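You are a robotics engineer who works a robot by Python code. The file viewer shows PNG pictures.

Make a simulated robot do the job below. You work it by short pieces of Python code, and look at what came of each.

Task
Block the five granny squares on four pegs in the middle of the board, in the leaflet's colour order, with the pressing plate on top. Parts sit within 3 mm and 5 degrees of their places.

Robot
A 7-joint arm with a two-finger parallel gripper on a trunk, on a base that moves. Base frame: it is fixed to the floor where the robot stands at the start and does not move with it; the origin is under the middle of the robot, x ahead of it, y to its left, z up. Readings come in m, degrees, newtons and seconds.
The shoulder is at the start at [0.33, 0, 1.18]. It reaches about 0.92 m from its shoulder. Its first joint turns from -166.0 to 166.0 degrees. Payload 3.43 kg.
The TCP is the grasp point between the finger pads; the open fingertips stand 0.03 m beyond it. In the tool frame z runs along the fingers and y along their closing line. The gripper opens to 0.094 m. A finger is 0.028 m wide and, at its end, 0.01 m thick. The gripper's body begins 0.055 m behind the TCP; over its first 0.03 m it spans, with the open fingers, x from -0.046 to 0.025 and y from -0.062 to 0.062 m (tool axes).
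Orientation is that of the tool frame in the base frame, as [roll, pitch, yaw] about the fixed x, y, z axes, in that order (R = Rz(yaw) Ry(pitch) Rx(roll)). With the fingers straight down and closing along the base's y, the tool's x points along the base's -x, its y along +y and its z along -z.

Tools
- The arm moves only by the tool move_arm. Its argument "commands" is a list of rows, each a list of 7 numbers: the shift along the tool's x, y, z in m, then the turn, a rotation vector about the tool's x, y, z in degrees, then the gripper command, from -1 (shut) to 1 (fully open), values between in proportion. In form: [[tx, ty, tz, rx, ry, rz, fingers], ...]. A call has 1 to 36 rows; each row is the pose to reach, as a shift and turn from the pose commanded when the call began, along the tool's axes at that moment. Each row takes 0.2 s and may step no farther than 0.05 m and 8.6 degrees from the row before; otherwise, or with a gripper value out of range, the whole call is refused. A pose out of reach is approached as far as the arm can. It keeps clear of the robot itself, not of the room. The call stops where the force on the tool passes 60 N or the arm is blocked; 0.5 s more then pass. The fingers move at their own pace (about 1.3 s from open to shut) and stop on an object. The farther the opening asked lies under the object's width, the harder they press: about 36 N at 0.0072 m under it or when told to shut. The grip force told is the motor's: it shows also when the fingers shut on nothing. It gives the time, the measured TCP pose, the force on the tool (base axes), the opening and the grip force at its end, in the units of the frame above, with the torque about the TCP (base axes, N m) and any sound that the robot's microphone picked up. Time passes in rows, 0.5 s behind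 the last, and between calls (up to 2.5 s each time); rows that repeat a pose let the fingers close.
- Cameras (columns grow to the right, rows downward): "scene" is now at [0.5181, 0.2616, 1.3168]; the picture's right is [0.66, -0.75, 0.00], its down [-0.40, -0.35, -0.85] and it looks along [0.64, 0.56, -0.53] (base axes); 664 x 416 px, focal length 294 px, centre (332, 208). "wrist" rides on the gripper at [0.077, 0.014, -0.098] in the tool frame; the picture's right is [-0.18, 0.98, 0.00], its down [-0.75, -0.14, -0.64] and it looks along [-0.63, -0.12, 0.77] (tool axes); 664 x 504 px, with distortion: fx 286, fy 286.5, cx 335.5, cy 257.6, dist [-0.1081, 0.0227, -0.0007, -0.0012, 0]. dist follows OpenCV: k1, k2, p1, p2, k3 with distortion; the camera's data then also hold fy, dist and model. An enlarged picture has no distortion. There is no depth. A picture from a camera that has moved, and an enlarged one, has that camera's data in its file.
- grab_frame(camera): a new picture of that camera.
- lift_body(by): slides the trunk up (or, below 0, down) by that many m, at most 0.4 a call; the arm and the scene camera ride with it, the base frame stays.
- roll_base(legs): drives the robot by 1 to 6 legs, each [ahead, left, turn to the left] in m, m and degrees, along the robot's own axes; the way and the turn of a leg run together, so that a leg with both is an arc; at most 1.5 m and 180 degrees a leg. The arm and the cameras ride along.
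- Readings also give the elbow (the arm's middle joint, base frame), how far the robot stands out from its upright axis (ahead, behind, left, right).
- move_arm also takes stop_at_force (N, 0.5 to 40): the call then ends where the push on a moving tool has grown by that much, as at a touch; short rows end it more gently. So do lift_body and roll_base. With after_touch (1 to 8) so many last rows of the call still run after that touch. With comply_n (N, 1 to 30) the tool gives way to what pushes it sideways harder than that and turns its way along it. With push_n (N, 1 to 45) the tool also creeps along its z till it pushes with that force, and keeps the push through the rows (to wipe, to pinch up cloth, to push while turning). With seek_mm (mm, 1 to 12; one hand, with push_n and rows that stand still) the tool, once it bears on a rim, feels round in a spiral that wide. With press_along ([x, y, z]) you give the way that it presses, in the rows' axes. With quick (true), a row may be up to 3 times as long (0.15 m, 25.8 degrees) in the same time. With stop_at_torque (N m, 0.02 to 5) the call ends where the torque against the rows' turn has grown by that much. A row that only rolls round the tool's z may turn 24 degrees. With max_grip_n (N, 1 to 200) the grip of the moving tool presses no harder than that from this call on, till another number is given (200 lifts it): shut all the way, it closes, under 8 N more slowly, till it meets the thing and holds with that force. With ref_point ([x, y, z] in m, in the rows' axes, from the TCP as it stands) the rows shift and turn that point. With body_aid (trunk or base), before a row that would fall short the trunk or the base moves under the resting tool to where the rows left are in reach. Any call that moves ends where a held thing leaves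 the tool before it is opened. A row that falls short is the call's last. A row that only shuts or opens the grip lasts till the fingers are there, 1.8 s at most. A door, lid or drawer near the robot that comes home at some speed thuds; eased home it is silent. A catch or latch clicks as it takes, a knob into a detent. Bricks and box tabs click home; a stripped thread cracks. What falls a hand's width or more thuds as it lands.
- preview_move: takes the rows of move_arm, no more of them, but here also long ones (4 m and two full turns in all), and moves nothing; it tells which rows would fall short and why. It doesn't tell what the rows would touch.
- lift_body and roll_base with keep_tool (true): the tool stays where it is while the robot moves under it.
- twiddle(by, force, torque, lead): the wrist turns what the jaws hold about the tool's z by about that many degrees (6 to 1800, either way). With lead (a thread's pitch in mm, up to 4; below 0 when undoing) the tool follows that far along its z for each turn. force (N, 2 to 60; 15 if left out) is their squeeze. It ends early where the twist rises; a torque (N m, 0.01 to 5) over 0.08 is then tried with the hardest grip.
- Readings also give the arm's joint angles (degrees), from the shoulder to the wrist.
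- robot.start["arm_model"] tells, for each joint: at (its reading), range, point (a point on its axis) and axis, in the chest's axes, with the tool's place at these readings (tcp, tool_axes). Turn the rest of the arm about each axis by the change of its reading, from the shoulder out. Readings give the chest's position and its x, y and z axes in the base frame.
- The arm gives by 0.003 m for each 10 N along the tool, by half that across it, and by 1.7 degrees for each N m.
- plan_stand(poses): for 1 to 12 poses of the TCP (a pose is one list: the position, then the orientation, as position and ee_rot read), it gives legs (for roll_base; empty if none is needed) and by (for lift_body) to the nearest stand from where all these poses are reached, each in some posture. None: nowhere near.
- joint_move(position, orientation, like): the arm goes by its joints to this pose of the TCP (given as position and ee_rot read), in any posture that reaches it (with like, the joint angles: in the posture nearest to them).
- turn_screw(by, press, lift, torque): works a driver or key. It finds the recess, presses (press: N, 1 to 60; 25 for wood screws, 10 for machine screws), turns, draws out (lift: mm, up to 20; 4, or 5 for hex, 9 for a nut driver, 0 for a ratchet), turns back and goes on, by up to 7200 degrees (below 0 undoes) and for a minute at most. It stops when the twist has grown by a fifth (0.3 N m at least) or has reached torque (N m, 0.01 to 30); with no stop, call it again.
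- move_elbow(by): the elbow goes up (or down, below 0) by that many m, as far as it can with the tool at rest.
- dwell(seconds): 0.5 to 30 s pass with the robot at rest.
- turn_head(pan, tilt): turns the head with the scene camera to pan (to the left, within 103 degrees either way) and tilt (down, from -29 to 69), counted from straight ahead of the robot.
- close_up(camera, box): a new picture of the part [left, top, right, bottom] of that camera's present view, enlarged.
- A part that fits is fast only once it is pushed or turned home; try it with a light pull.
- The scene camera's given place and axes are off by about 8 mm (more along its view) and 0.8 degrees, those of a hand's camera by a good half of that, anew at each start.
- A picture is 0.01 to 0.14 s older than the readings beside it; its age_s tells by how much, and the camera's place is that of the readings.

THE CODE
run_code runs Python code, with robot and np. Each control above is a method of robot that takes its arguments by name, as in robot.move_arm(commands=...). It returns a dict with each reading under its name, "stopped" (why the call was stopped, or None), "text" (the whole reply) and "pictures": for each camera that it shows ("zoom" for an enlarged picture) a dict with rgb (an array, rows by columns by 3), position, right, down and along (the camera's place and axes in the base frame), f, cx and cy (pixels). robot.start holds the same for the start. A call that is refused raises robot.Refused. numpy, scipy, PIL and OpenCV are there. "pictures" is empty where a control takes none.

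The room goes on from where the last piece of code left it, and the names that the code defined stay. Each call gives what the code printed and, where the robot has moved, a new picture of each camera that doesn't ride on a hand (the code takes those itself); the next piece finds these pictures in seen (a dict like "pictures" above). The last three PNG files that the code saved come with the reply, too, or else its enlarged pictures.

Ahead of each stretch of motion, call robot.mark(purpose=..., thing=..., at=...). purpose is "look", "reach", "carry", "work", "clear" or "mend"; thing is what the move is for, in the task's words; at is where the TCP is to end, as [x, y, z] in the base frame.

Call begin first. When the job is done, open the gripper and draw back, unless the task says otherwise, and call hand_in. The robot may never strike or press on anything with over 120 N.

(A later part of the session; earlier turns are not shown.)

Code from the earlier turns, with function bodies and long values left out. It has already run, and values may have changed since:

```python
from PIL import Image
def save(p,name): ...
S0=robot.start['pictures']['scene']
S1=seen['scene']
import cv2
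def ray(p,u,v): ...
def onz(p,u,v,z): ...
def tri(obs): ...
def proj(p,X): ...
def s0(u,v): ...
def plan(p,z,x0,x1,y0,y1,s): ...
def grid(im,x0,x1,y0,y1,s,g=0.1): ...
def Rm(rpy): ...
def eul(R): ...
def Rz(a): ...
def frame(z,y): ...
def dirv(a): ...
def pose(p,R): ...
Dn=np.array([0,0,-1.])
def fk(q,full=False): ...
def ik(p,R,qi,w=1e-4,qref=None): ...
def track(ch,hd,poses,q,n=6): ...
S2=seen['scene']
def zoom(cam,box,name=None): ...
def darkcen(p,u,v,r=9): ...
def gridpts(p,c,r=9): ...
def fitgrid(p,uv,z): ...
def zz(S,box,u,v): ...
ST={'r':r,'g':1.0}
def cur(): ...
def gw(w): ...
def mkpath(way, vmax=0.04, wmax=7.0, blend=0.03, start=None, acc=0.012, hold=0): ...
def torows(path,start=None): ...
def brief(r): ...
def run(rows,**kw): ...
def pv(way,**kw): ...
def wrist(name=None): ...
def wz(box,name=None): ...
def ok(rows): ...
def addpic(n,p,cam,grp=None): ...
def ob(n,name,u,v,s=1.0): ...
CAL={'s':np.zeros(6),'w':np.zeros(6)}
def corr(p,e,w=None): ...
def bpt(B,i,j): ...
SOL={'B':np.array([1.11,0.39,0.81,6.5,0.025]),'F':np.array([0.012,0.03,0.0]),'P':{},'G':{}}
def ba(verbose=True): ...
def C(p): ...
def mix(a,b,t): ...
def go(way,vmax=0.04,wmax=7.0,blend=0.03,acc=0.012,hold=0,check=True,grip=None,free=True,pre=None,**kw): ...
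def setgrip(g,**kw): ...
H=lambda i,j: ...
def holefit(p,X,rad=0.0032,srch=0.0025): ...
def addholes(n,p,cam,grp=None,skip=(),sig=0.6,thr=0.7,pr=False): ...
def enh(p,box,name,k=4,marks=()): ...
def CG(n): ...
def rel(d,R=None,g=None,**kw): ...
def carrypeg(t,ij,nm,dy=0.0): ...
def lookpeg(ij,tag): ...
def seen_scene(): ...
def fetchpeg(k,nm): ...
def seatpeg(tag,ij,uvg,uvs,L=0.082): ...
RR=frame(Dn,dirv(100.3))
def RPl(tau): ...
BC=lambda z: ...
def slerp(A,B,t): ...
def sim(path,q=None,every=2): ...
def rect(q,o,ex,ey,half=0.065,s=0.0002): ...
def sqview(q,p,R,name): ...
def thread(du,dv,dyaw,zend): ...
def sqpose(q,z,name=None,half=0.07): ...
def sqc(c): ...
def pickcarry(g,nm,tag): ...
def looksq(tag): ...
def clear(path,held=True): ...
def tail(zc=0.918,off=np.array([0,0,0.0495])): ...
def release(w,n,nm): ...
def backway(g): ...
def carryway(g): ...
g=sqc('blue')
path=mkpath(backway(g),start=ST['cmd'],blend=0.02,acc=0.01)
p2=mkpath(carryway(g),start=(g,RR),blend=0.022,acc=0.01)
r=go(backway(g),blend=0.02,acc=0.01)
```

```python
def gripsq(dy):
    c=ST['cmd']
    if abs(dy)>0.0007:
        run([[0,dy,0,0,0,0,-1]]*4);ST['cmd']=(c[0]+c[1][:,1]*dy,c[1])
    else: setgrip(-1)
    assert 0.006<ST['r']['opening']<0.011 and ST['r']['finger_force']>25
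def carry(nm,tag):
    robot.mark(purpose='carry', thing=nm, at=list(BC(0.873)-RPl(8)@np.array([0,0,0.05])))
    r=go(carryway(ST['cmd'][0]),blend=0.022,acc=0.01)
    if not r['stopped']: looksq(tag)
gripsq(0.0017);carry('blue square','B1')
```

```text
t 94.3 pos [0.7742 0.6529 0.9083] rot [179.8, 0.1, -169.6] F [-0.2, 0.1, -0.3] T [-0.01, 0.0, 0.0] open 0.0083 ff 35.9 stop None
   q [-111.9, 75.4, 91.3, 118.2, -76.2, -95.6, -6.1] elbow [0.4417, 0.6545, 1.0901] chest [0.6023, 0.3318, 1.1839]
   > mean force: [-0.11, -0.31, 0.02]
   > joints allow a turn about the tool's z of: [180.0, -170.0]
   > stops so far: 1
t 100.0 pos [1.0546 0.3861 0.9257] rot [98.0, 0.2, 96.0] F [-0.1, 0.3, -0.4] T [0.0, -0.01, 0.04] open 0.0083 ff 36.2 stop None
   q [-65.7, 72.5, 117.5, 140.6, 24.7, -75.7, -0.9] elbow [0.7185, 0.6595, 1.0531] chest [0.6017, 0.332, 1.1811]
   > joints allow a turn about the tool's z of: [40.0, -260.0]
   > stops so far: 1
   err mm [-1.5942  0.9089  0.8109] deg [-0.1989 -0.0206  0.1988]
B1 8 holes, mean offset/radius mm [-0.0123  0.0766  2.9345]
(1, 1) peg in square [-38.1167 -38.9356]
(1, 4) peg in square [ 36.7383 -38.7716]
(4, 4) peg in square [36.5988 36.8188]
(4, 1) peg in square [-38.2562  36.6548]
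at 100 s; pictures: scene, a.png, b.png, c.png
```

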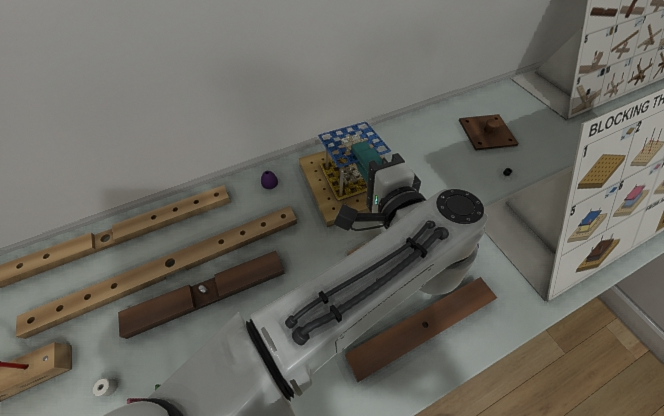

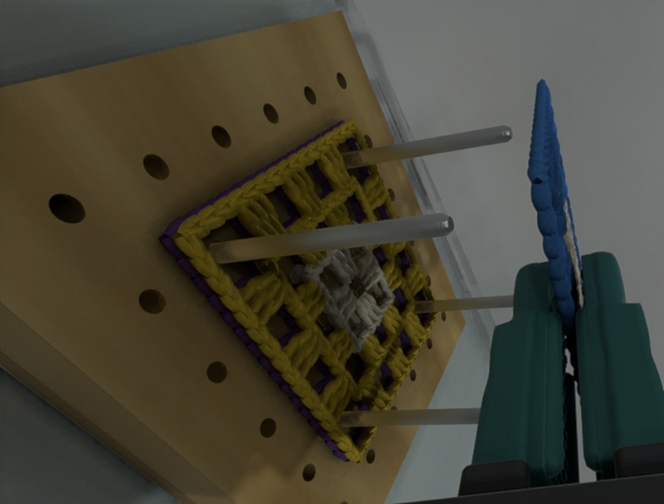

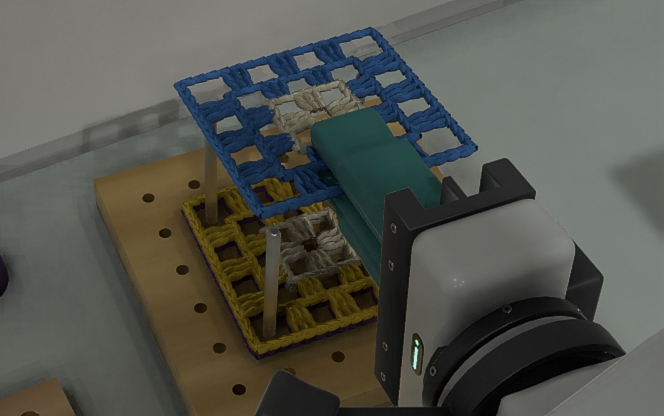

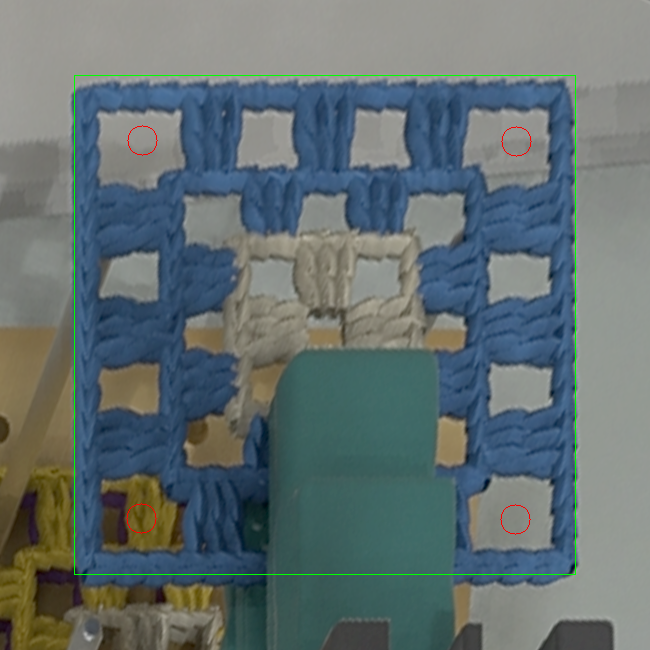

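```python
r=thread(0.0004,-0.0007,-0.3,0.880)
if not r['stopped']: release(0.047,2,'blue square')
```

```text
t 102.3 pos [1.0574 0.386  0.8805] rot [97.9, 0.1, 95.5] F [0.0, -0.4, -0.6] T [-0.04, 0.0, -0.01] open 0.0083 ff 36.1 stop None
   q [-66.1, 68.7, 123.1, 135.5, 31.8, -72.7, -3.5] elbow [0.7131, 0.6503, 1.0278] chest [0.6017, 0.3321, 1.1811]
   > joints allow a turn about the tool's z of: [220.0, -260.0]
   > stops so far: 1
   err mm [1.1613 0.9797 0.5   ] deg [-0.0401 -0.1043 -0.0508]
t 106.3 pos [1.0144 0.381  0.8872] rot [98.0, 0.1, 95.5] F [-0.2, 0.3, 0.1] T [-0.01, 0.0, 0.01] open 0.0472 ff 0.0 stop None
   q [-69.8, 69.2, 128.2, 142.1, 35.4, -76.2, -2.7] elbow [0.6918, 0.6605, 1.0294] chest [0.6025, 0.3312, 1.1821]
   > joints allow a turn about the tool's z of: [210.0, -250.0]
   > stops so far: 1
R2 16 holes, mean offset/radius mm [-0.024   0.0008  3.0085]
at 106 s; pictures: scene, a.png, b.png, c.png
```

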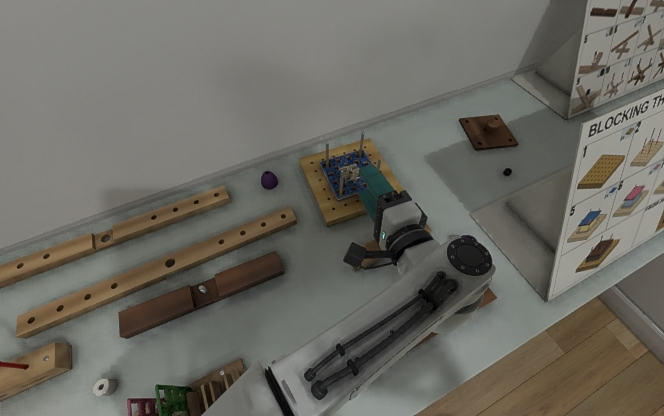

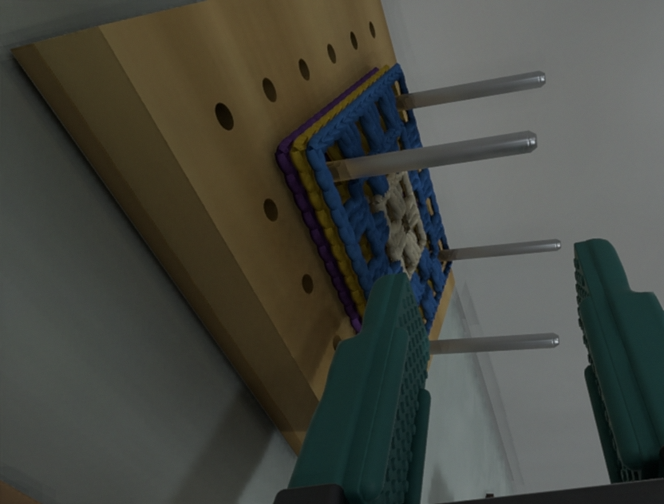

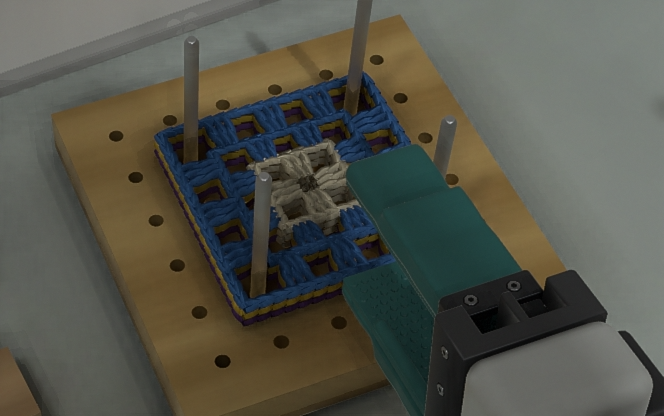

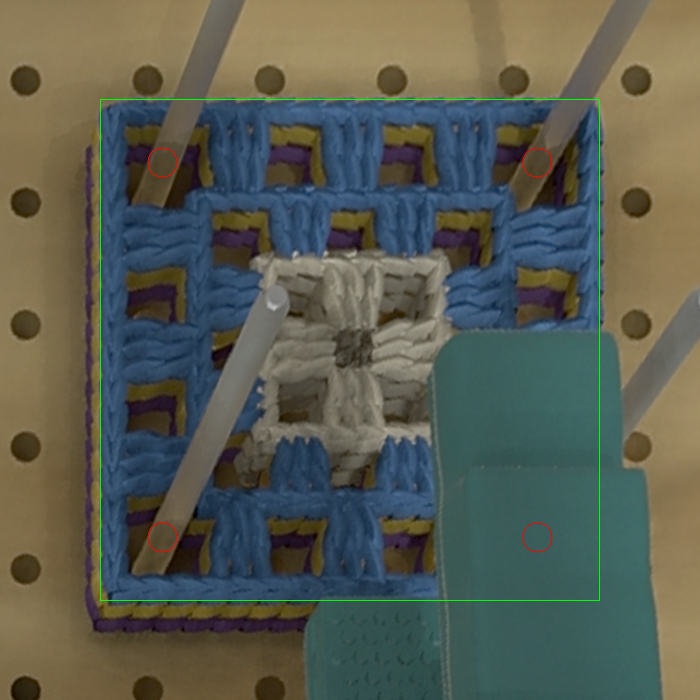

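```python
def topoff(Z):
    # lateral offset of the held edge from the fingers' middle, by the colour of the yarn
    p,R=Z['tcp'];q=C(Z);ys=np.arange(-0.012,0.012,0.0002);im=cv2.cvtColor(np.asarray(Z['rgb']).astype(np.uint8),cv2.COLOR_RGB2HSV).astype(float)
    return ys,im
g=sqc('pink')+[0,0.0005,0];print(g)
path=mkpath(backway(g),start=ST['cmd'],blend=0.02,acc=0.01);print(len(path),clear(path,False).min(0))
p2=mkpath(carryway(g),start=(g,RR),blend=0.022,acc=0.01);print(len(p2),clear(p2).min(0))
robot.mark(purpose='reach', thing='pink square', at=list(g))
r=go(backway(g),blend=0.02,acc=0.01)
Z=wz([200,60,480,330],'a.png');p,R=cur()
print(proj(C(Z),[p+R@np.array([0.048,y,0.002]) for y in (-0.002,0,0.002)]))
```

```text
[0.7583 0.7431 0.908 ]
25 [0.2237 0.8457 0.0245 0.2872]
26 [0.2331 0.8177 0.0219 0.3117]
t 111.7 pos [0.7583 0.7428 0.9098] rot [-179.9, 0.2, -169.6] F [0.0, -0.2, 0.2] T [0.01, 0.04, 0.03] open 0.0174 ff 0.1 stop None
   q [-112.5, 74.7, 87.0, 103.2, -75.8, -96.1, 10.1] elbow [0.4409, 0.6534, 1.089] chest [0.6019, 0.3326, 1.1832]
   > joints allow a turn about the tool's z of: [160.0, -190.0]
   > stops so far: 1
   err mm [-0.0119  0.4642  1.8   ] deg [-0.0624 -0.2147  0.0998]
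[[290.9546 193.5607]
 [301.0926 191.5771]
 [311.283  189.5833]]
at 112 s; pictures: scene, a.png
```

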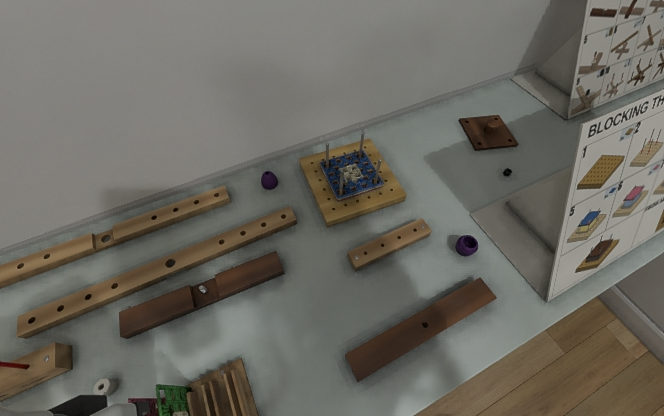

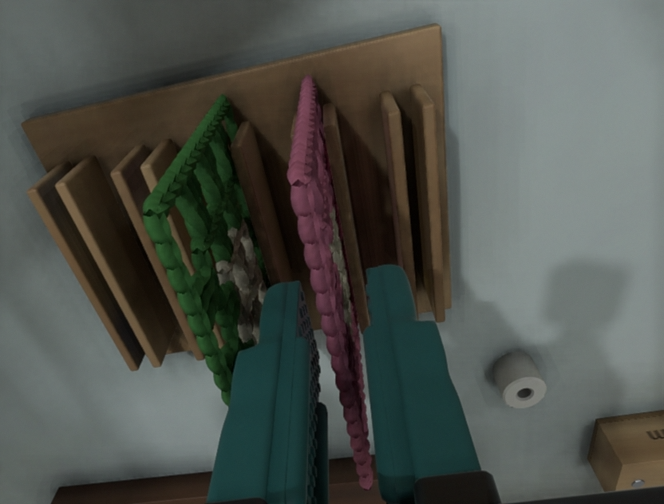

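```python
gripsq(0.0);carry('pink square','K1')
```

```text
t 112.5 pos [0.7586 0.7414 0.9088] rot [-179.9, 0.2, -169.6] F [0.0, 0.0, -0.1] T [-0.01, -0.03, 0.0] open 0.0086 ff 35.8 stop None
   q [-112.5, 74.7, 87.0, 103.2, -75.8, -96.2, 10.1] elbow [0.4405, 0.6548, 1.0885] chest [0.6019, 0.3326, 1.1832]
   > mean force: [0.14, 0.04, 0.14]
   > joints allow a turn about the tool's z of: [160.0, -190.0]
   > stops so far: 1
t 118.2 pos [1.0562 0.385  0.9236] rot [98.1, -0.1, 96.0] F [0.1, 0.5, 0.4] T [0.0, -0.01, 0.02] open 0.0086 ff 36.0 stop None
   q [-64.8, 73.2, 118.1, 140.3, 24.8, -76.3, -1.8] elbow [0.7262, 0.6607, 1.0578] chest [0.6029, 0.3323, 1.1826]
   > joints allow a turn about the tool's z of: [40.0, -260.0]
   > stops so far: 1
   err mm [ 0.0031 -0.1912 -1.2891] deg [0.0892 0.1097 0.1996]
K1 9 holes, mean offset/radius mm [0.0122 0.053  2.9461]
(1, 1) peg in square [-37.3362 -39.8656]
(1, 4) peg in square [ 37.5198 -39.7011]
(4, 4) peg in square [37.3454 35.9021]
(4, 1) peg in square [-37.5106  35.7377]
at 118 s; pictures: scene, a.png, b.png, c.png
```

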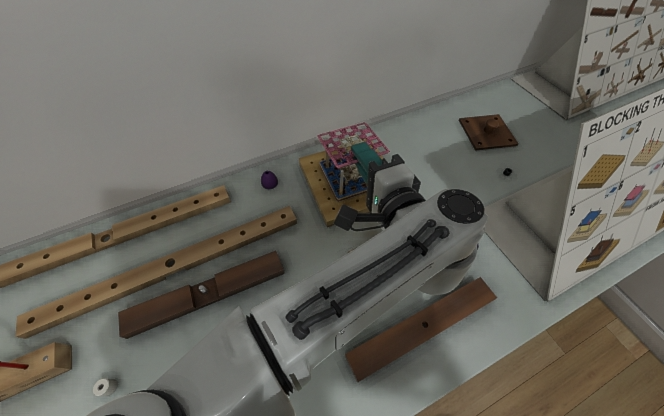

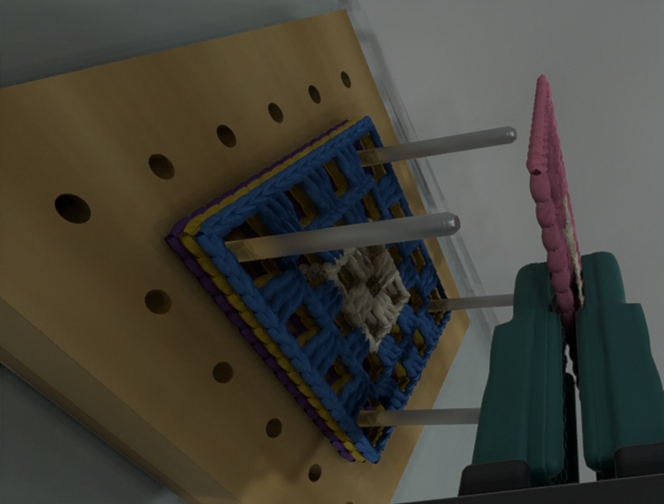

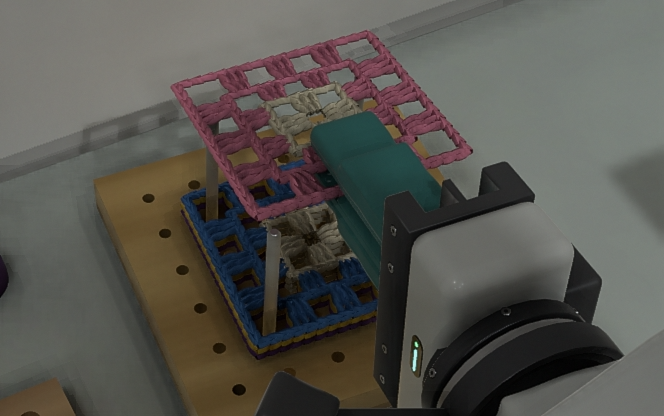

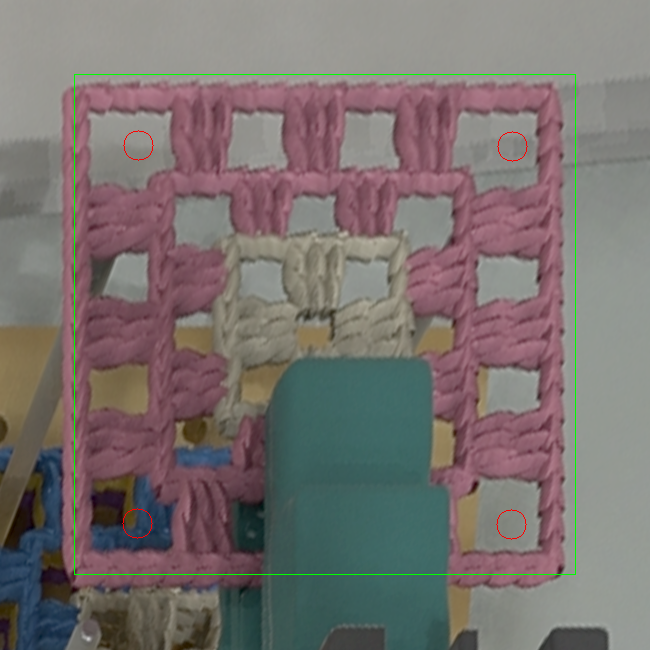

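```python
r=thread(0.0,-0.0020,-0.3,0.880)
if not r['stopped']: release(0.040,3,'pink square')
```

```text
t 120.5 pos [1.0572 0.383  0.8794] rot [98.1, -0.2, 95.3] F [-1.1, -0.5, -0.2] T [0.0, 0.03, 0.02] open 0.0086 ff 36.1 stop None
   q [-65.0, 69.3, 123.5, 135.4, 31.7, -73.6, -4.2] elbow [0.7218, 0.6512, 1.0289] chest [0.6029, 0.3323, 1.1826]
   > joints allow a turn about the tool's z of: [220.0, -260.0]
   > stops so far: 1
   err mm [ 0.8259 -0.4116 -0.6   ] deg [ 0.1672  0.0912 -0.2502]
t 124.3 pos [1.0159 0.3803 0.8867] rot [98.1, -0.1, 95.3] F [0.1, 1.0, -1.2] T [0.02, 0.0, 0.03] open 0.0404 ff 0.2 stop None
   q [-68.8, 69.7, 128.3, 142.0, 35.1, -77.1, -3.0] elbow [0.6964, 0.6606, 1.0318] chest [0.6029, 0.3323, 1.1827]
   > joints allow a turn about the tool's z of: [210.0, -250.0]
   > stops so far: 1
R3 11 holes, mean offset/radius mm [-0.026   0.0188  3.0091]
at 124 s; pictures: scene, a.png, b.png, c.png
```

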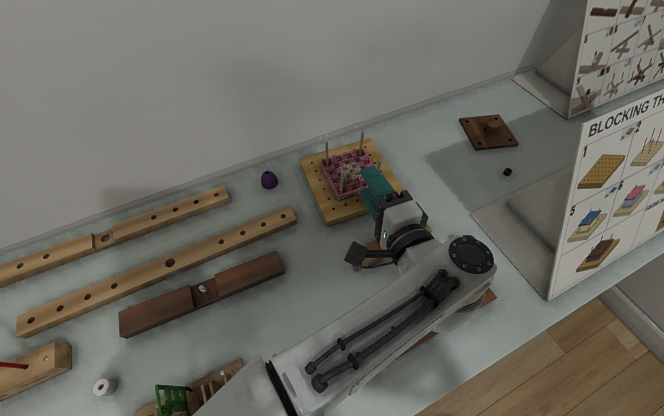

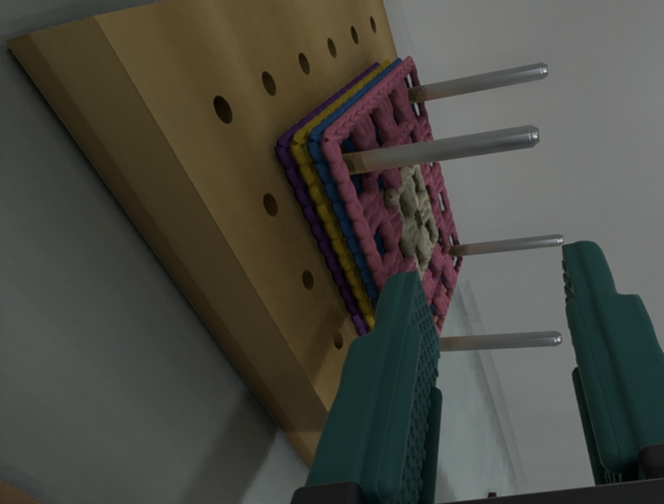

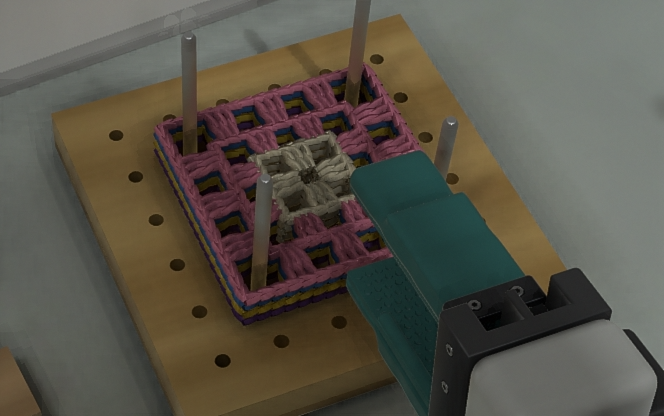

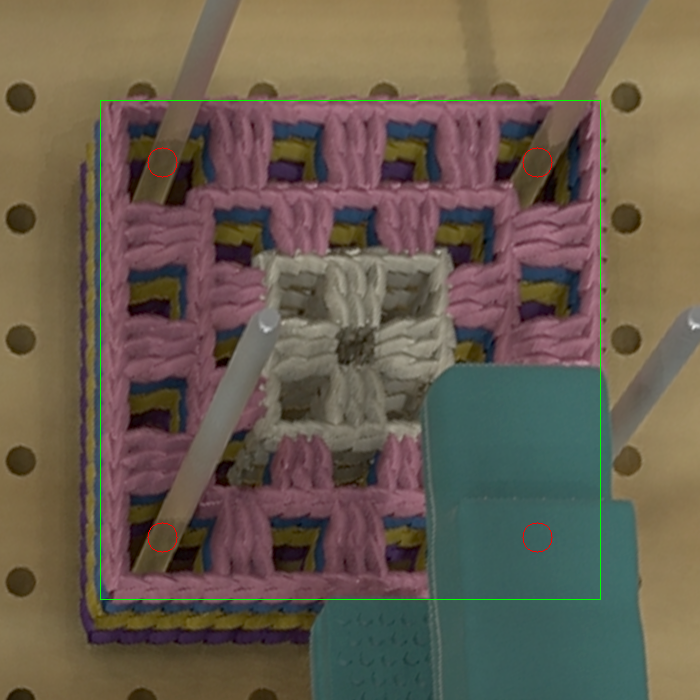

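```python
g=sqc('green')+[0,0.0005,0];print(g)
path=mkpath(backway(g),start=ST['cmd'],blend=0.02,acc=0.01);print(len(path),clear(path,False).min(0))
robot.mark(purpose='reach', thing='green square', at=list(g))
r=go(backway(g),blend=0.02,acc=0.01)
Z=wz([200,60,480,330],'a.png');p,R=cur()
print(proj(C(Z),[p+R@np.array([0.048,y,0.002]) for y in (-0.002,0,0.002)]))
ZK=zoom('scene',[305,125,412,225],'b.png');addholes('ZK',ZK,'s',skip=[(i,j) for i in range(1,5) for j in range(1,5)]);ba(False)
sqpose(CG('ZK'),SOL['B'][2]+0.0175,'c.png');
```

```text
[0.7637 0.713  0.908 ]
25 [0.2227 0.8454 0.0243 0.2871]
t 129.7 pos [0.762  0.7108 0.908 ] rot [180.0, 0.0, -169.7] F [-0.9, -0.2, 0.5] T [0.0, 0.04, -0.02] open 0.0178 ff 0.0 stop None
   q [-112.8, 75.9, 89.5, 108.6, -76.8, -95.1, 4.5] elbow [0.4394, 0.6549, 1.0921] chest [0.6022, 0.331, 1.1824]
   > joints allow a turn about the tool's z of: [170.0, -180.0]
   > stops so far: 1
   err mm [-1.699 -1.447  0.   ] deg [0. 0. 0.]
[[291.1183 196.3447]
 [301.1526 194.381 ]
 [311.2388 192.407 ]]
ZK 15 holes, mean offset/radius mm [0.0397 0.0059 2.9831]
at 130 s; pictures: scene, a.png, b.png, c.png
```

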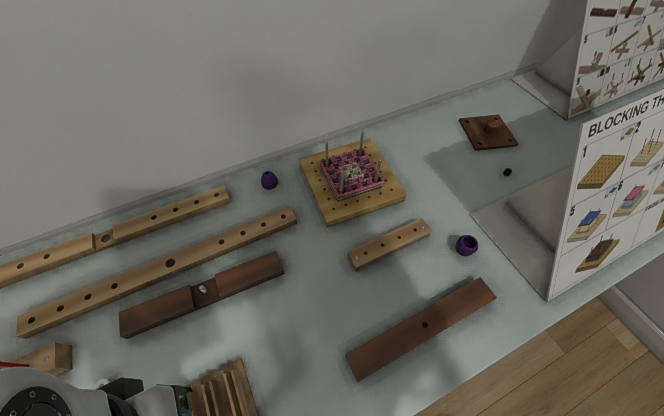

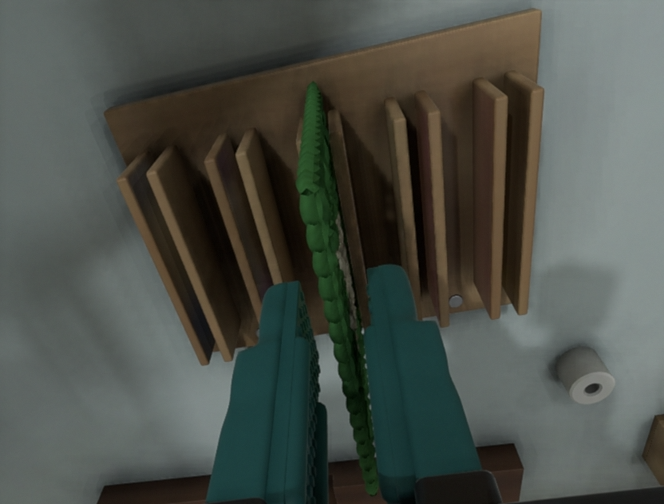

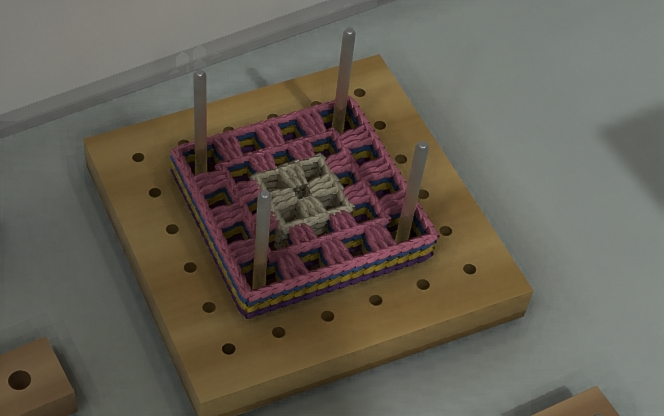

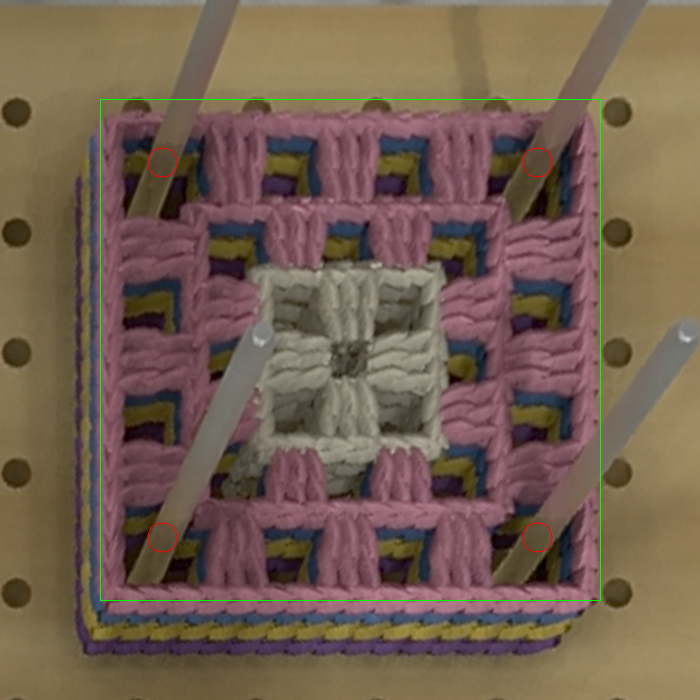

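```python
gripsq(0.0014);carry('green square','G1')
```

```text
t 130.6 pos [0.7629 0.713  0.9074] rot [-179.9, -0.1, -169.7] F [0.5, -0.1, 0.9] T [0.01, -0.02, 0.03] open 0.0083 ff 36.3 stop None
   q [-112.8, 75.9, 89.4, 108.4, -76.8, -95.1, 4.8] elbow [0.4394, 0.6549, 1.0921] chest [0.6022, 0.331, 1.1824]
   > mean force: [-0.23, -0.1, 0.33]
   > joints allow a turn about the tool's z of: [170.0, -180.0]
   > stops so far: 1
t 136.2 pos [1.0563 0.3851 0.9248] rot [97.9, -0.1, 95.7] F [0.4, 0.4, -0.8] T [0.03, 0.02, 0.01] open 0.0083 ff 36.2 stop None
   q [-66.3, 71.5, 117.4, 140.2, 24.9, -74.6, 0.1] elbow [0.7152, 0.6603, 1.0481] chest [0.6023, 0.3309, 1.1819]
   > joints allow a turn about the tool's z of: [50.0, -260.0]
   > stops so far: 1
   err mm [ 0.1022 -0.0907 -0.0891] deg [ 0.1095 -0.0895 -0.1007]
G1 6 holes, mean offset/radius mm [0.0971 0.0655 2.9648]
(1, 1) peg in square [-37.3542 -39.8139]
(1, 4) peg in square [ 37.5013 -39.8968]
(4, 4) peg in square [37.5721 35.6828]
(4, 1) peg in square [-37.2835  35.7657]
at 136 s; pictures: scene, a.png, b.png, c.png
```

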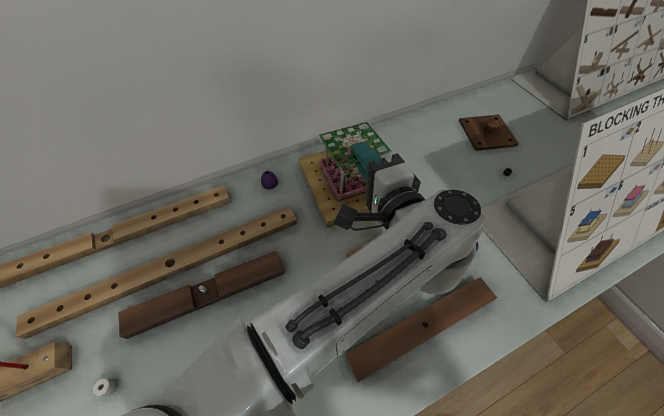

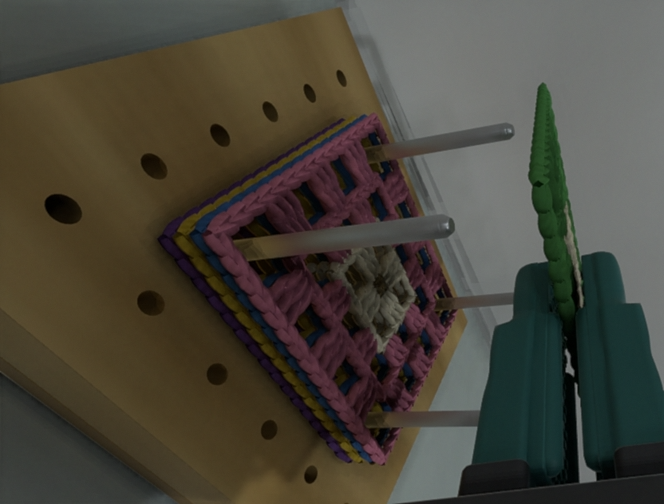

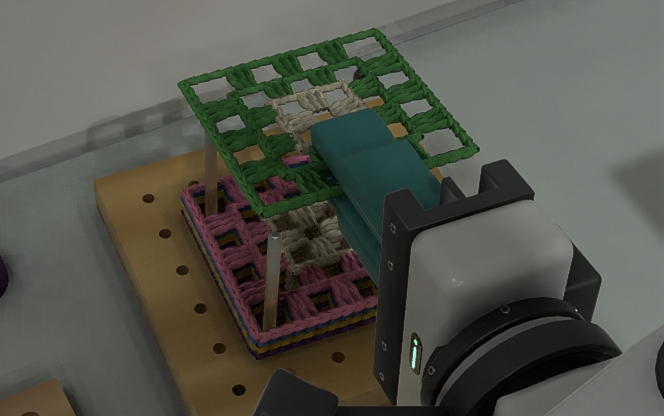

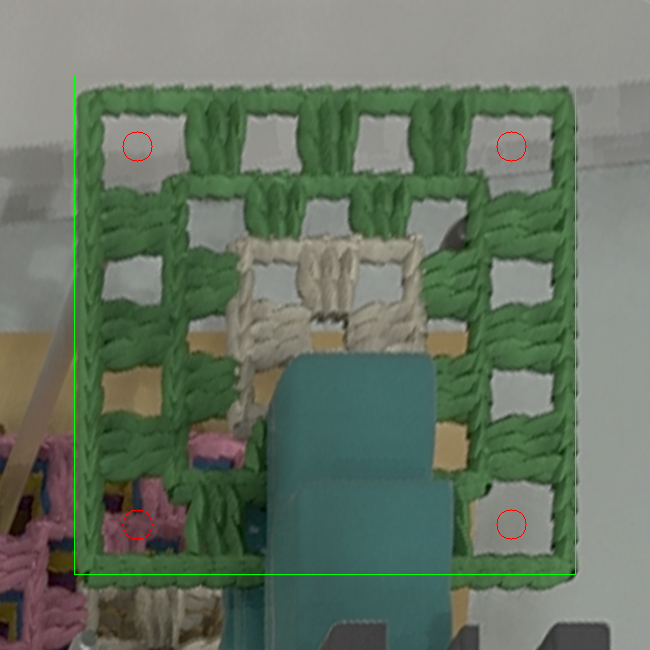

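```python
r=thread(0.0004,0.0007,0.0,0.883)
if not r['stopped']: release(0.034,4.9,'green square')
```

```text
t 138.3 pos [1.057  0.3862 0.8825] rot [97.9, -0.1, 95.8] F [0.0, 0.9, 0.5] T [0.0, -0.05, -0.02] open 0.0083 ff 35.8 stop None
   q [-66.5, 68.4, 122.8, 135.7, 31.7, -72.7, -2.8] elbow [0.7107, 0.6498, 1.0263] chest [0.6023, 0.331, 1.1823]
   > joints allow a turn about the tool's z of: [220.0, -260.0]
   > stops so far: 1
   err mm [ 0.4495  0.2951 -0.5   ] deg [ 0.0822 -0.067   0.0245]
t 142.5 pos [1.0157 0.3838 0.8883] rot [97.9, -0.1, 95.8] F [-0.2, 1.2, 0.8] T [0.0, 0.01, -0.01] open 0.0347 ff 0.0 stop None
   q [-70.7, 68.6, 127.7, 142.3, 35.1, -75.7, -1.4] elbow [0.6835, 0.659, 1.0254] chest [0.6022, 0.331, 1.1823]
   > joints allow a turn about the tool's z of: [210.0, -250.0]
   > stops so far: 1
R4 11 holes, mean offset/radius mm [ 0.0518 -0.0178  3.0002]
at 143 s; pictures: scene, a.png, b.png, c.png
```

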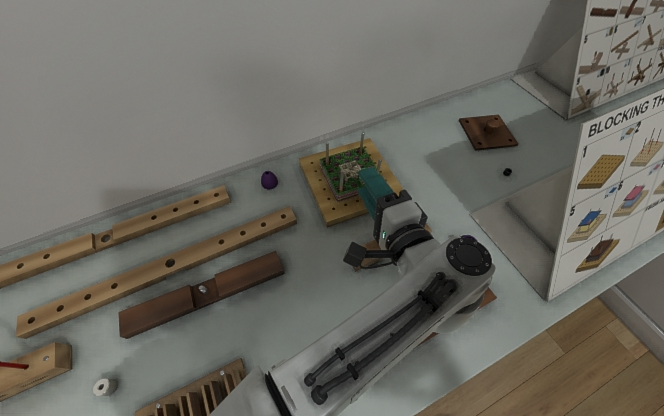

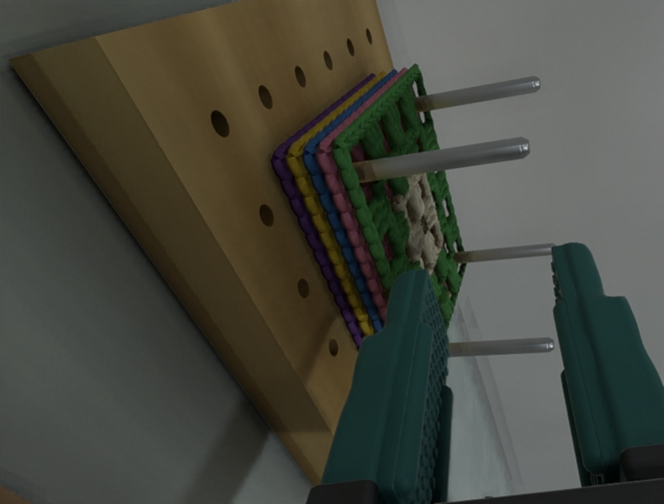

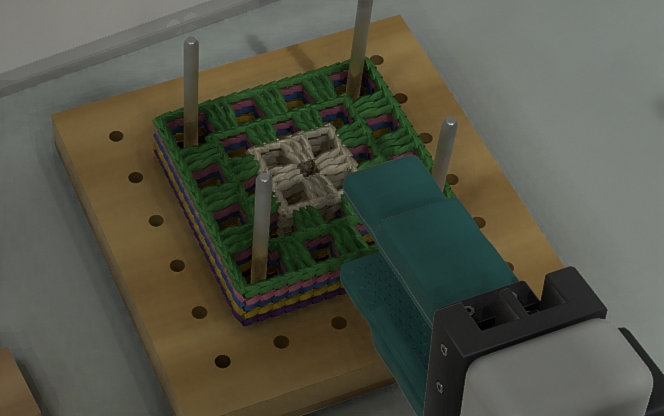

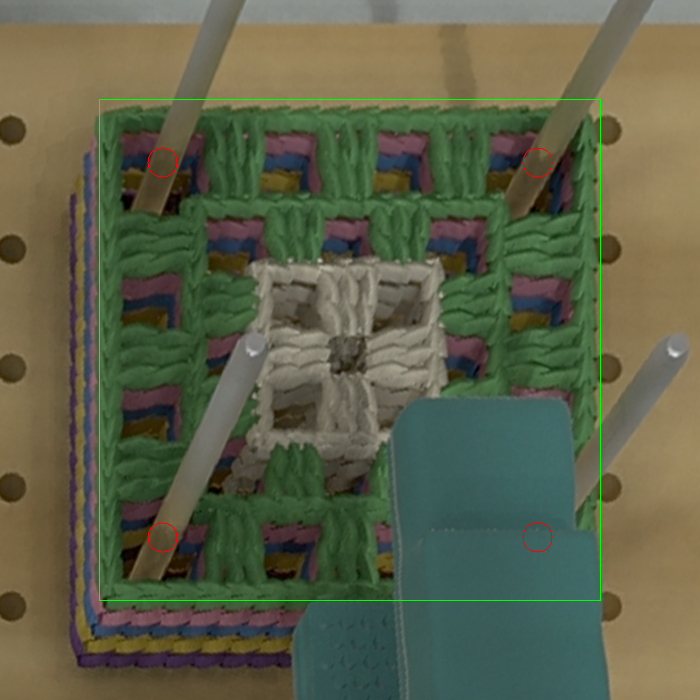

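```python
ZH=wz([150,70,380,300])
addholes('ZH',ZH,'w',skip=[(i,j) for i in range(1,5) for j in range(1,5)]+[(5,j) for j in range(5)]+[(i,0) for i in range(1,6)],sig=0.8,thr=0.6,pr=True)
ba(False);print(SOL['B'],SOL['G']['ZH'])
ZHz=wz([215,85,335,195])
qw=corr(ZHz,CAL['w'],SOL['G']['ZH']);qs=CG('R4')
def bc(u,v,h): return BC(SOL['B'][2]+h)+u*dirv(SOL['B'][3])+v*dirv(SOL['B'][3]+90)
def over(q,pts,k=1,box=None):
    im=(255*(np.asarray(q['rgb'])/255.)**0.65).astype(np.uint8);box=box or (0,0,im.shape[1],im.shape[0])
    im=cv2.resize(im[box[1]:box[3],box[0]:box[2]],None,fx=k,fy=k,interpolation=cv2.INTER_CUBIC)
    for u,v in proj(q,pts): cv2.circle(im,(int((u-box[0]+.5)*k),int((v-box[1]+.5)*k)),2,(255,0,0),-1)
    return Image.fromarray(im)
pts=[bc(u,0.048,0.0025+0.005*n) for n in range(5) for u in (-0.048,0.048)]+[H(0,5),H(1,5),H(2,5),H(3,5),H(4,5),H(5,5),H(0,4)]
over(qw,pts,2,(100,0,600,480)).save('a.png');over(qs,pts,4,(120,100,340,340)).save('b.png')
```

```text
0 1 [337.3869 459.2112] 0.37 [-3.5315  4.9633  1.2668]
0 2 [315.8866 407.1221] 0.96 [-0.7796 -0.2248  3.0079]
0 3 [280.0338 336.3   ] 0.99 [-0.7582 -0.3349  3.0203]
0 4 [235.7397 249.0211] 0.99 [-0.7847 -0.3512  3.0492]
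0 5 [180.4716 139.7485] 1.0 [-0.7392 -0.5042  2.9923]
1 5 [234.6585 107.6783] 0.99 [-0.8142 -0.5089  2.9776]
2 5 [276.4566  83.3902] 0.98 [-0.8998 -0.6056  2.9418]
3 5 [309.4963  63.7284] 0.96 [-0.9663 -0.5957  2.9292]
4 5 [336.3769  47.9166] 0.96 [-1.045  -0.6329  2.8401]
5 5 [358.5111  34.627 ] 0.93 [-1.217  -0.6061  2.7346]
ZH 7 holes, mean offset/radius mm [-0.8203 -0.4465  2.9883]
[1.1048 0.3901 0.8245 5.7974 0.025 ] [ 0.0001  0.0002  0.0002  0.0002 -0.0003  0.0005]
at 143 s; pictures: a.png, b.png
```

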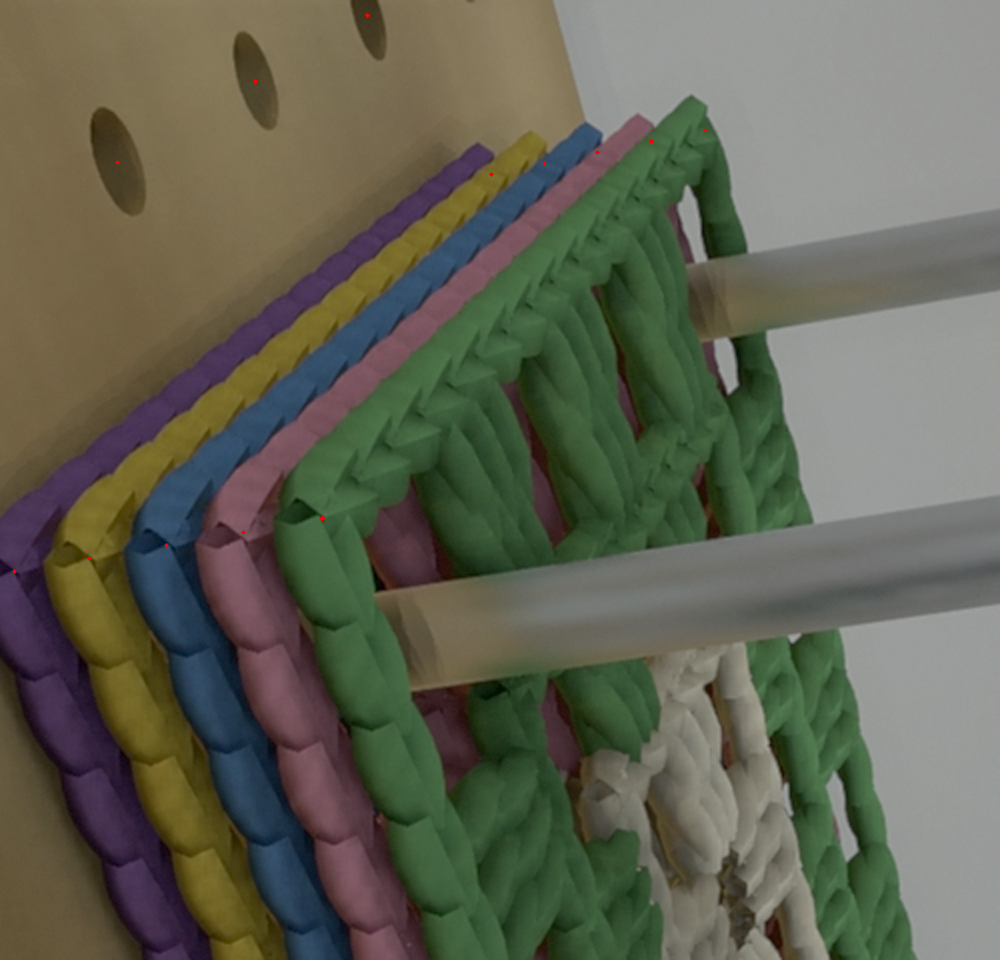

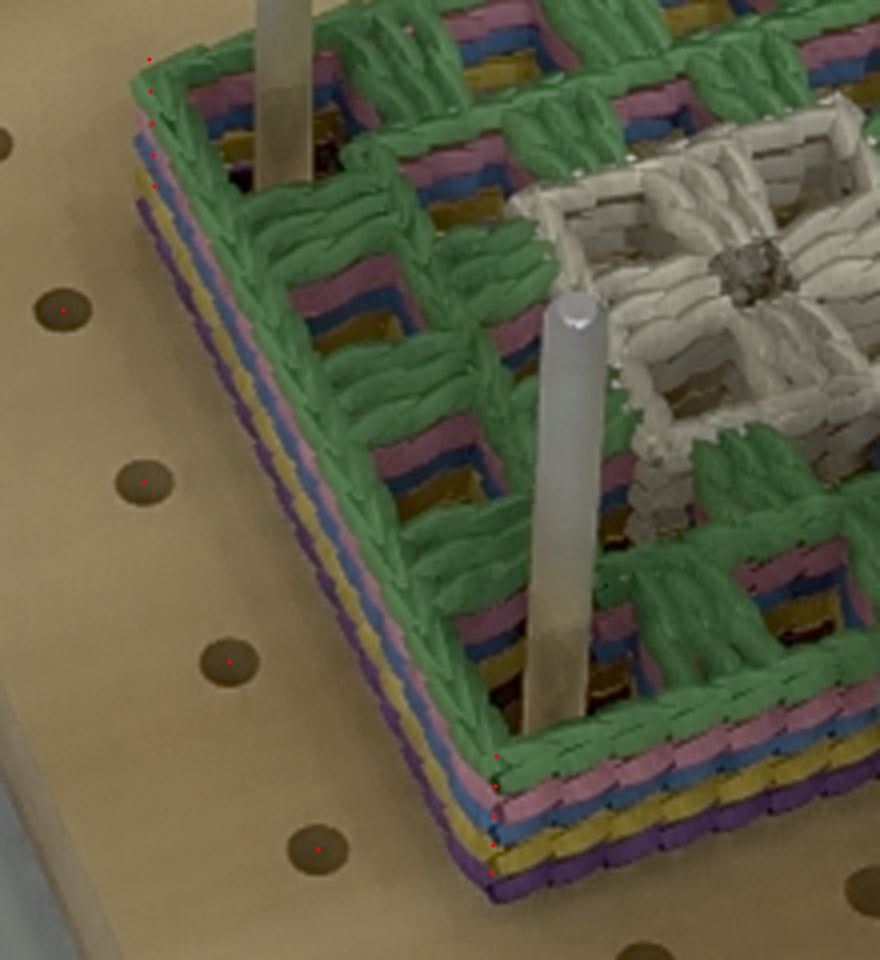

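```python
def layer(tag,n,hue,tol=10,smin=70):
    q=CG(tag);a=dirv(SOL['B'][3]);b=dirv(SOL['B'][3]+90);o=BC(SOL['B'][2]+0.0025+0.005*n)
    s=0.0001;half=0.06;N=int(2*half/s);t=(np.arange(N)-(N-1)/2)*s
    A,Bq=np.meshgrid(t,t);P=o-A.reshape(-1,1)*b-Bq.reshape(-1,1)*a
    uv=proj(q,P).reshape(N,N,2).astype(np.float32)
    im=cv2.remap(np.asarray(q['rgb']).astype(np.uint8),uv[...,0],uv[...,1],cv2.INTER_CUBIC)
    hsv=cv2.cvtColor(im,cv2.COLOR_RGB2HSV).astype(int);m=(np.abs((hsv[...,0]-hue+90)%180-90)<tol)&(hsv[...,1]>smin)
    def edges(pr):
        k=np.where(pr>0.5)[0];return -t[k[0]]*1000,-t[k[-1]]*1000
    f,nr=edges(m[:,300:480].mean(1));l,r=edges(m[200:400,:].mean(0))
    print(tag,'far %.1f near %.1f left %.1f right %.1f -> u %.2f v %.2f'%(f,nr,l,r,(f+nr)/2,(l+r)/2))
layer('ZFs',0,140,20,60);layer('R1',1,24,4,170);layer('R2',2,106,10,70);layer('R3',3,170,9,60);layer('ZK',3,170,9,60);layer('R4',4,60,22,60)
for nm,w,s_ in (('green',(298,513),(503,783)),('pink',(222,534),(503,812)),('blue',(150,540),(502,840)),('yel',(68,552),(497,868))):
    X,e=tri([(qw,100+w[0]/2-.5,w[1]/2-.5),(qs,120+s_[0]/4-.5,100+s_[1]/4-.5)]);print(nm,(Rz(-SOL['B'][3])@(X-BC(SOL['B'][2])))*1000,e)
```

```text
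ZFs far 47.4 near -52.0 left 50.5 right -49.0 -> u -2.30 v 0.75
R1 far 47.9 near -51.9 left 50.4 right -49.2 -> u -2.00 v 0.55
R2 far 47.4 near -52.1 left 50.4 right -49.1 -> u -2.35 v 0.65
R3 far 47.1 near -58.6 left 50.6 right -48.9 -> u -5.75 v 0.85
ZK far 47.0 near -52.5 left 50.6 right -48.9 -> u -2.80 v 0.85
R4 far 47.4 near -52.4 left 50.9 right -48.7 -> u -2.45 v 1.10
green [-51.2659  49.0314  22.8168] [0.0004, 0.0004]
pink [-51.308   48.7752  17.9437] [0.0002, 0.0002]
blue [-51.6982  49.0719  13.8005] [0.0003, 0.0003]
yel [-51.1324  49.1284   8.2799] [0.0002, 0.0002]
at 143 s; pictures: none, as the robot has not moved
```

```python
cs=lambda p:corr(p,CAL['s']);cw=lambda p:corr(p,CAL['w'])
print('leaflet top left',tri([(cs(S0),597,273),(cs(S1),344,209),(cs(S2),584,122)]))
print('leaflet bottom left',tri([(cs(S1),361,385),(cs(S2),549,299)]),onz(cs(S2),549,299,0.801))
print('leaflet top right',onz(cs(S1),563,185,1.06), 'foot back',onz(cs(S2),471,214,0.801))
print('2nd leaflet foot',onz(cs(S2),570,116,0.801),onz(cs(S2),512,77,0.801))
for k in ('plFL','plNL','plNR','plcFL','plcNR','plcNRb'):print(k,SOL['P'][k])
PC=(SOL['P']['plFL']+SOL['P']['plNR'])/2;print(PC,np.degrees(np.arctan2(*(SOL['P']['plFL']-SOL['P']['plNL'])[1::-1])),np.degrees(np.arctan2(*(SOL['P']['plNL']-SOL['P']['plNR'])[1::-1])))
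print('knob top',tri([(CG('Zl'),343,133),(CG('Zl1'),295,328),(CG('Z2l'),248,400)]))
RB=frame(Dn,dirv(SOL['B'][3]+90))
N0=bc(-0.073,0.0005,0.032)
c,Rc=ST['cmd']
way=[(c+[0.012,0,0.045],slerp(Rc,RB,0.25),gw(0.03)),(N0+[0,0,0.085],RB,gw(0.026)),(N0,RB,gw(0.026))]
path=mkpath(way,start=ST['cmd'],blend=0.02,acc=0.01);print(len(path),ok(torows(path,ST['cmd'])));print(clear(path,False)[:,[0,1,2,3]]);sim(path,every=4);
```

```text
leaflet top left (array([0.9252, 0.1773, 1.0642]), [0.0007, 0.001, 0.0003])
leaflet bottom left (array([0.778 , 0.1502, 0.8079]), [0.0014, 0.0014]) [0.7796 0.1437 0.801 ]
leaflet top right [ 1.0078 -0.2411  1.06  ] foot back [0.9641 0.1833 0.801 ]
2nd leaflet foot [ 1.1555 -0.2079  0.801 ] [ 1.3374 -0.1632  0.801 ]
plFL [1.2017 0.0582 0.809 ]
plNL [1.1277 0.068  0.809 ]
plNR [ 1.1178 -0.0061  0.8091]
plcFL [1.2176 0.0705 0.8086]
plcNR [ 1.1018 -0.0181  0.8087]
plcNRb [ 1.1027 -0.0192  0.8011]
[1.1598 0.026  0.809 ] -7.513961212407822 82.4095678855331
knob top (array([1.1594, 0.0277, 0.8321]), [0.0004, 0.0002, 0.0002])
22 True
[[0.4228 0.842  0.0311 0.3366]
 [0.4154 0.8461 0.0301 0.3291]
 [0.4046 0.8526 0.0288 0.3191]
 [0.391  0.8616 0.0281 0.3085]
 [0.3784 0.8711 0.0299 0.3012]
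 [0.3691 0.8779 0.0297 0.2988]
 [0.3651 0.8785 0.0296 0.3014]
 [0.3618 0.8794 0.0295 0.3063]
 [0.3592 0.8806 0.0293 0.3135]
 [0.3573 0.8824 0.0291 0.3225]
 [0.3561 0.8846 0.0288 0.3332]
 [0.3557 0.8872 0.0284 0.3453]
 [0.356  0.8903 0.0279 0.3583]
 [0.3571 0.8937 0.0274 0.3721]
 [0.3589 0.8974 0.0269 0.3864]
 [0.3613 0.9014 0.0259 0.401 ]
 [0.3644 0.9056 0.0252 0.4155]
 [0.3682 0.9093 0.0257 0.4296]
 [0.3809 0.8855 0.0227 0.4375]
 [0.3956 0.856  0.0227 0.4426]
 [0.4064 0.8363 0.0227 0.4471]
 [0.412  0.8265 0.0227 0.4496]]
0 [-71.  68. 126. 143.  33. -77.  -1.] 0.000 tcp [1.016 0.382 0.891] elb [0.687 0.658 1.025] wr [0.815 0.359 0.923]
4 [-66.  62. 106. 145.   6. -92.   3.] 0.000 tcp [1.025 0.382 0.926] elb [0.713 0.636 0.998] wr [0.845 0.324 1.004]
8 [ -57.   52.   84.  138.  -13. -111.   -0.] 0.000 tcp [1.029 0.383 0.936] elb [0.751 0.59  0.959] wr [0.894 0.307 1.071]
12 [ -50.   63.   77.  124.  -42. -115.  -27.] 0.000 tcp [1.03  0.383 0.938] elb [0.802 0.6   1.02 ] wr [0.955 0.322 1.119]
16 [ -48.   63.   72.  110.  -61. -115.  -40.] 0.000 tcp [1.032 0.383 0.941] elb [0.811 0.597 1.025] wr [1.015 0.364 1.144]
20 [ -51.   56.   77.  104.  -59. -109.  -40.] 0.000 tcp [1.032 0.383 0.866] elb [0.786 0.587 0.984] wr [1.032 0.383 1.071]
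21 [ -51.   56.   78.  104.  -58. -108.  -39.] 0.000 tcp [1.032 0.383 0.857] elb [0.783 0.586 0.979] wr [1.032 0.383 1.062]
at 143 s; pictures: scene
```

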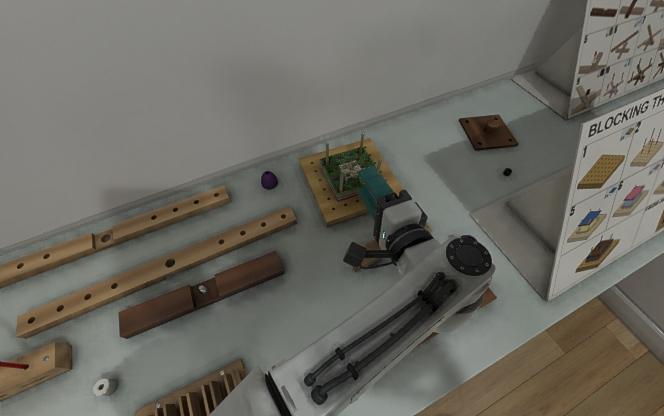

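```python
robot.mark(purpose='reach', thing='stack of squares', at=list(N0))
N1=N0+[0,0,0.001]
way=[(c+[0.012,0,0.045],slerp(Rc,RB,0.25),gw(0.03)),(N0+[0,0,0.085],RB,gw(0.026)),(N1,RB,gw(0.026))]
r=go(way,blend=0.02,acc=0.008)
ZI=wz([170,60,520,326],'a.png')
ZIs=zoom('scene',[300,135,412,230],'b.png');ZIs['tcp']=cur()
```

```text
t 147.5 pos [1.0324 0.3826 0.8576] rot [179.8, -0.1, -174.3] F [-0.4, -0.7, 0.8] T [0.02, -0.04, 0.01] open 0.0261 ff 0.0 stop None
   q [-51.3, 68.9, 89.8, 102.4, -69.3, -94.8, -45.9] elbow [0.8007, 0.619, 1.0482] chest [0.6023, 0.331, 1.1819]
   > joints allow a turn about the tool's z of: [220.0, -130.0]
   > stops so far: 1
   err mm [ 0.2495 -0.6194  0.0963] deg [ 0.189   0.1195 -0.0975]
at 148 s; pictures: scene, a.png, b.png
```

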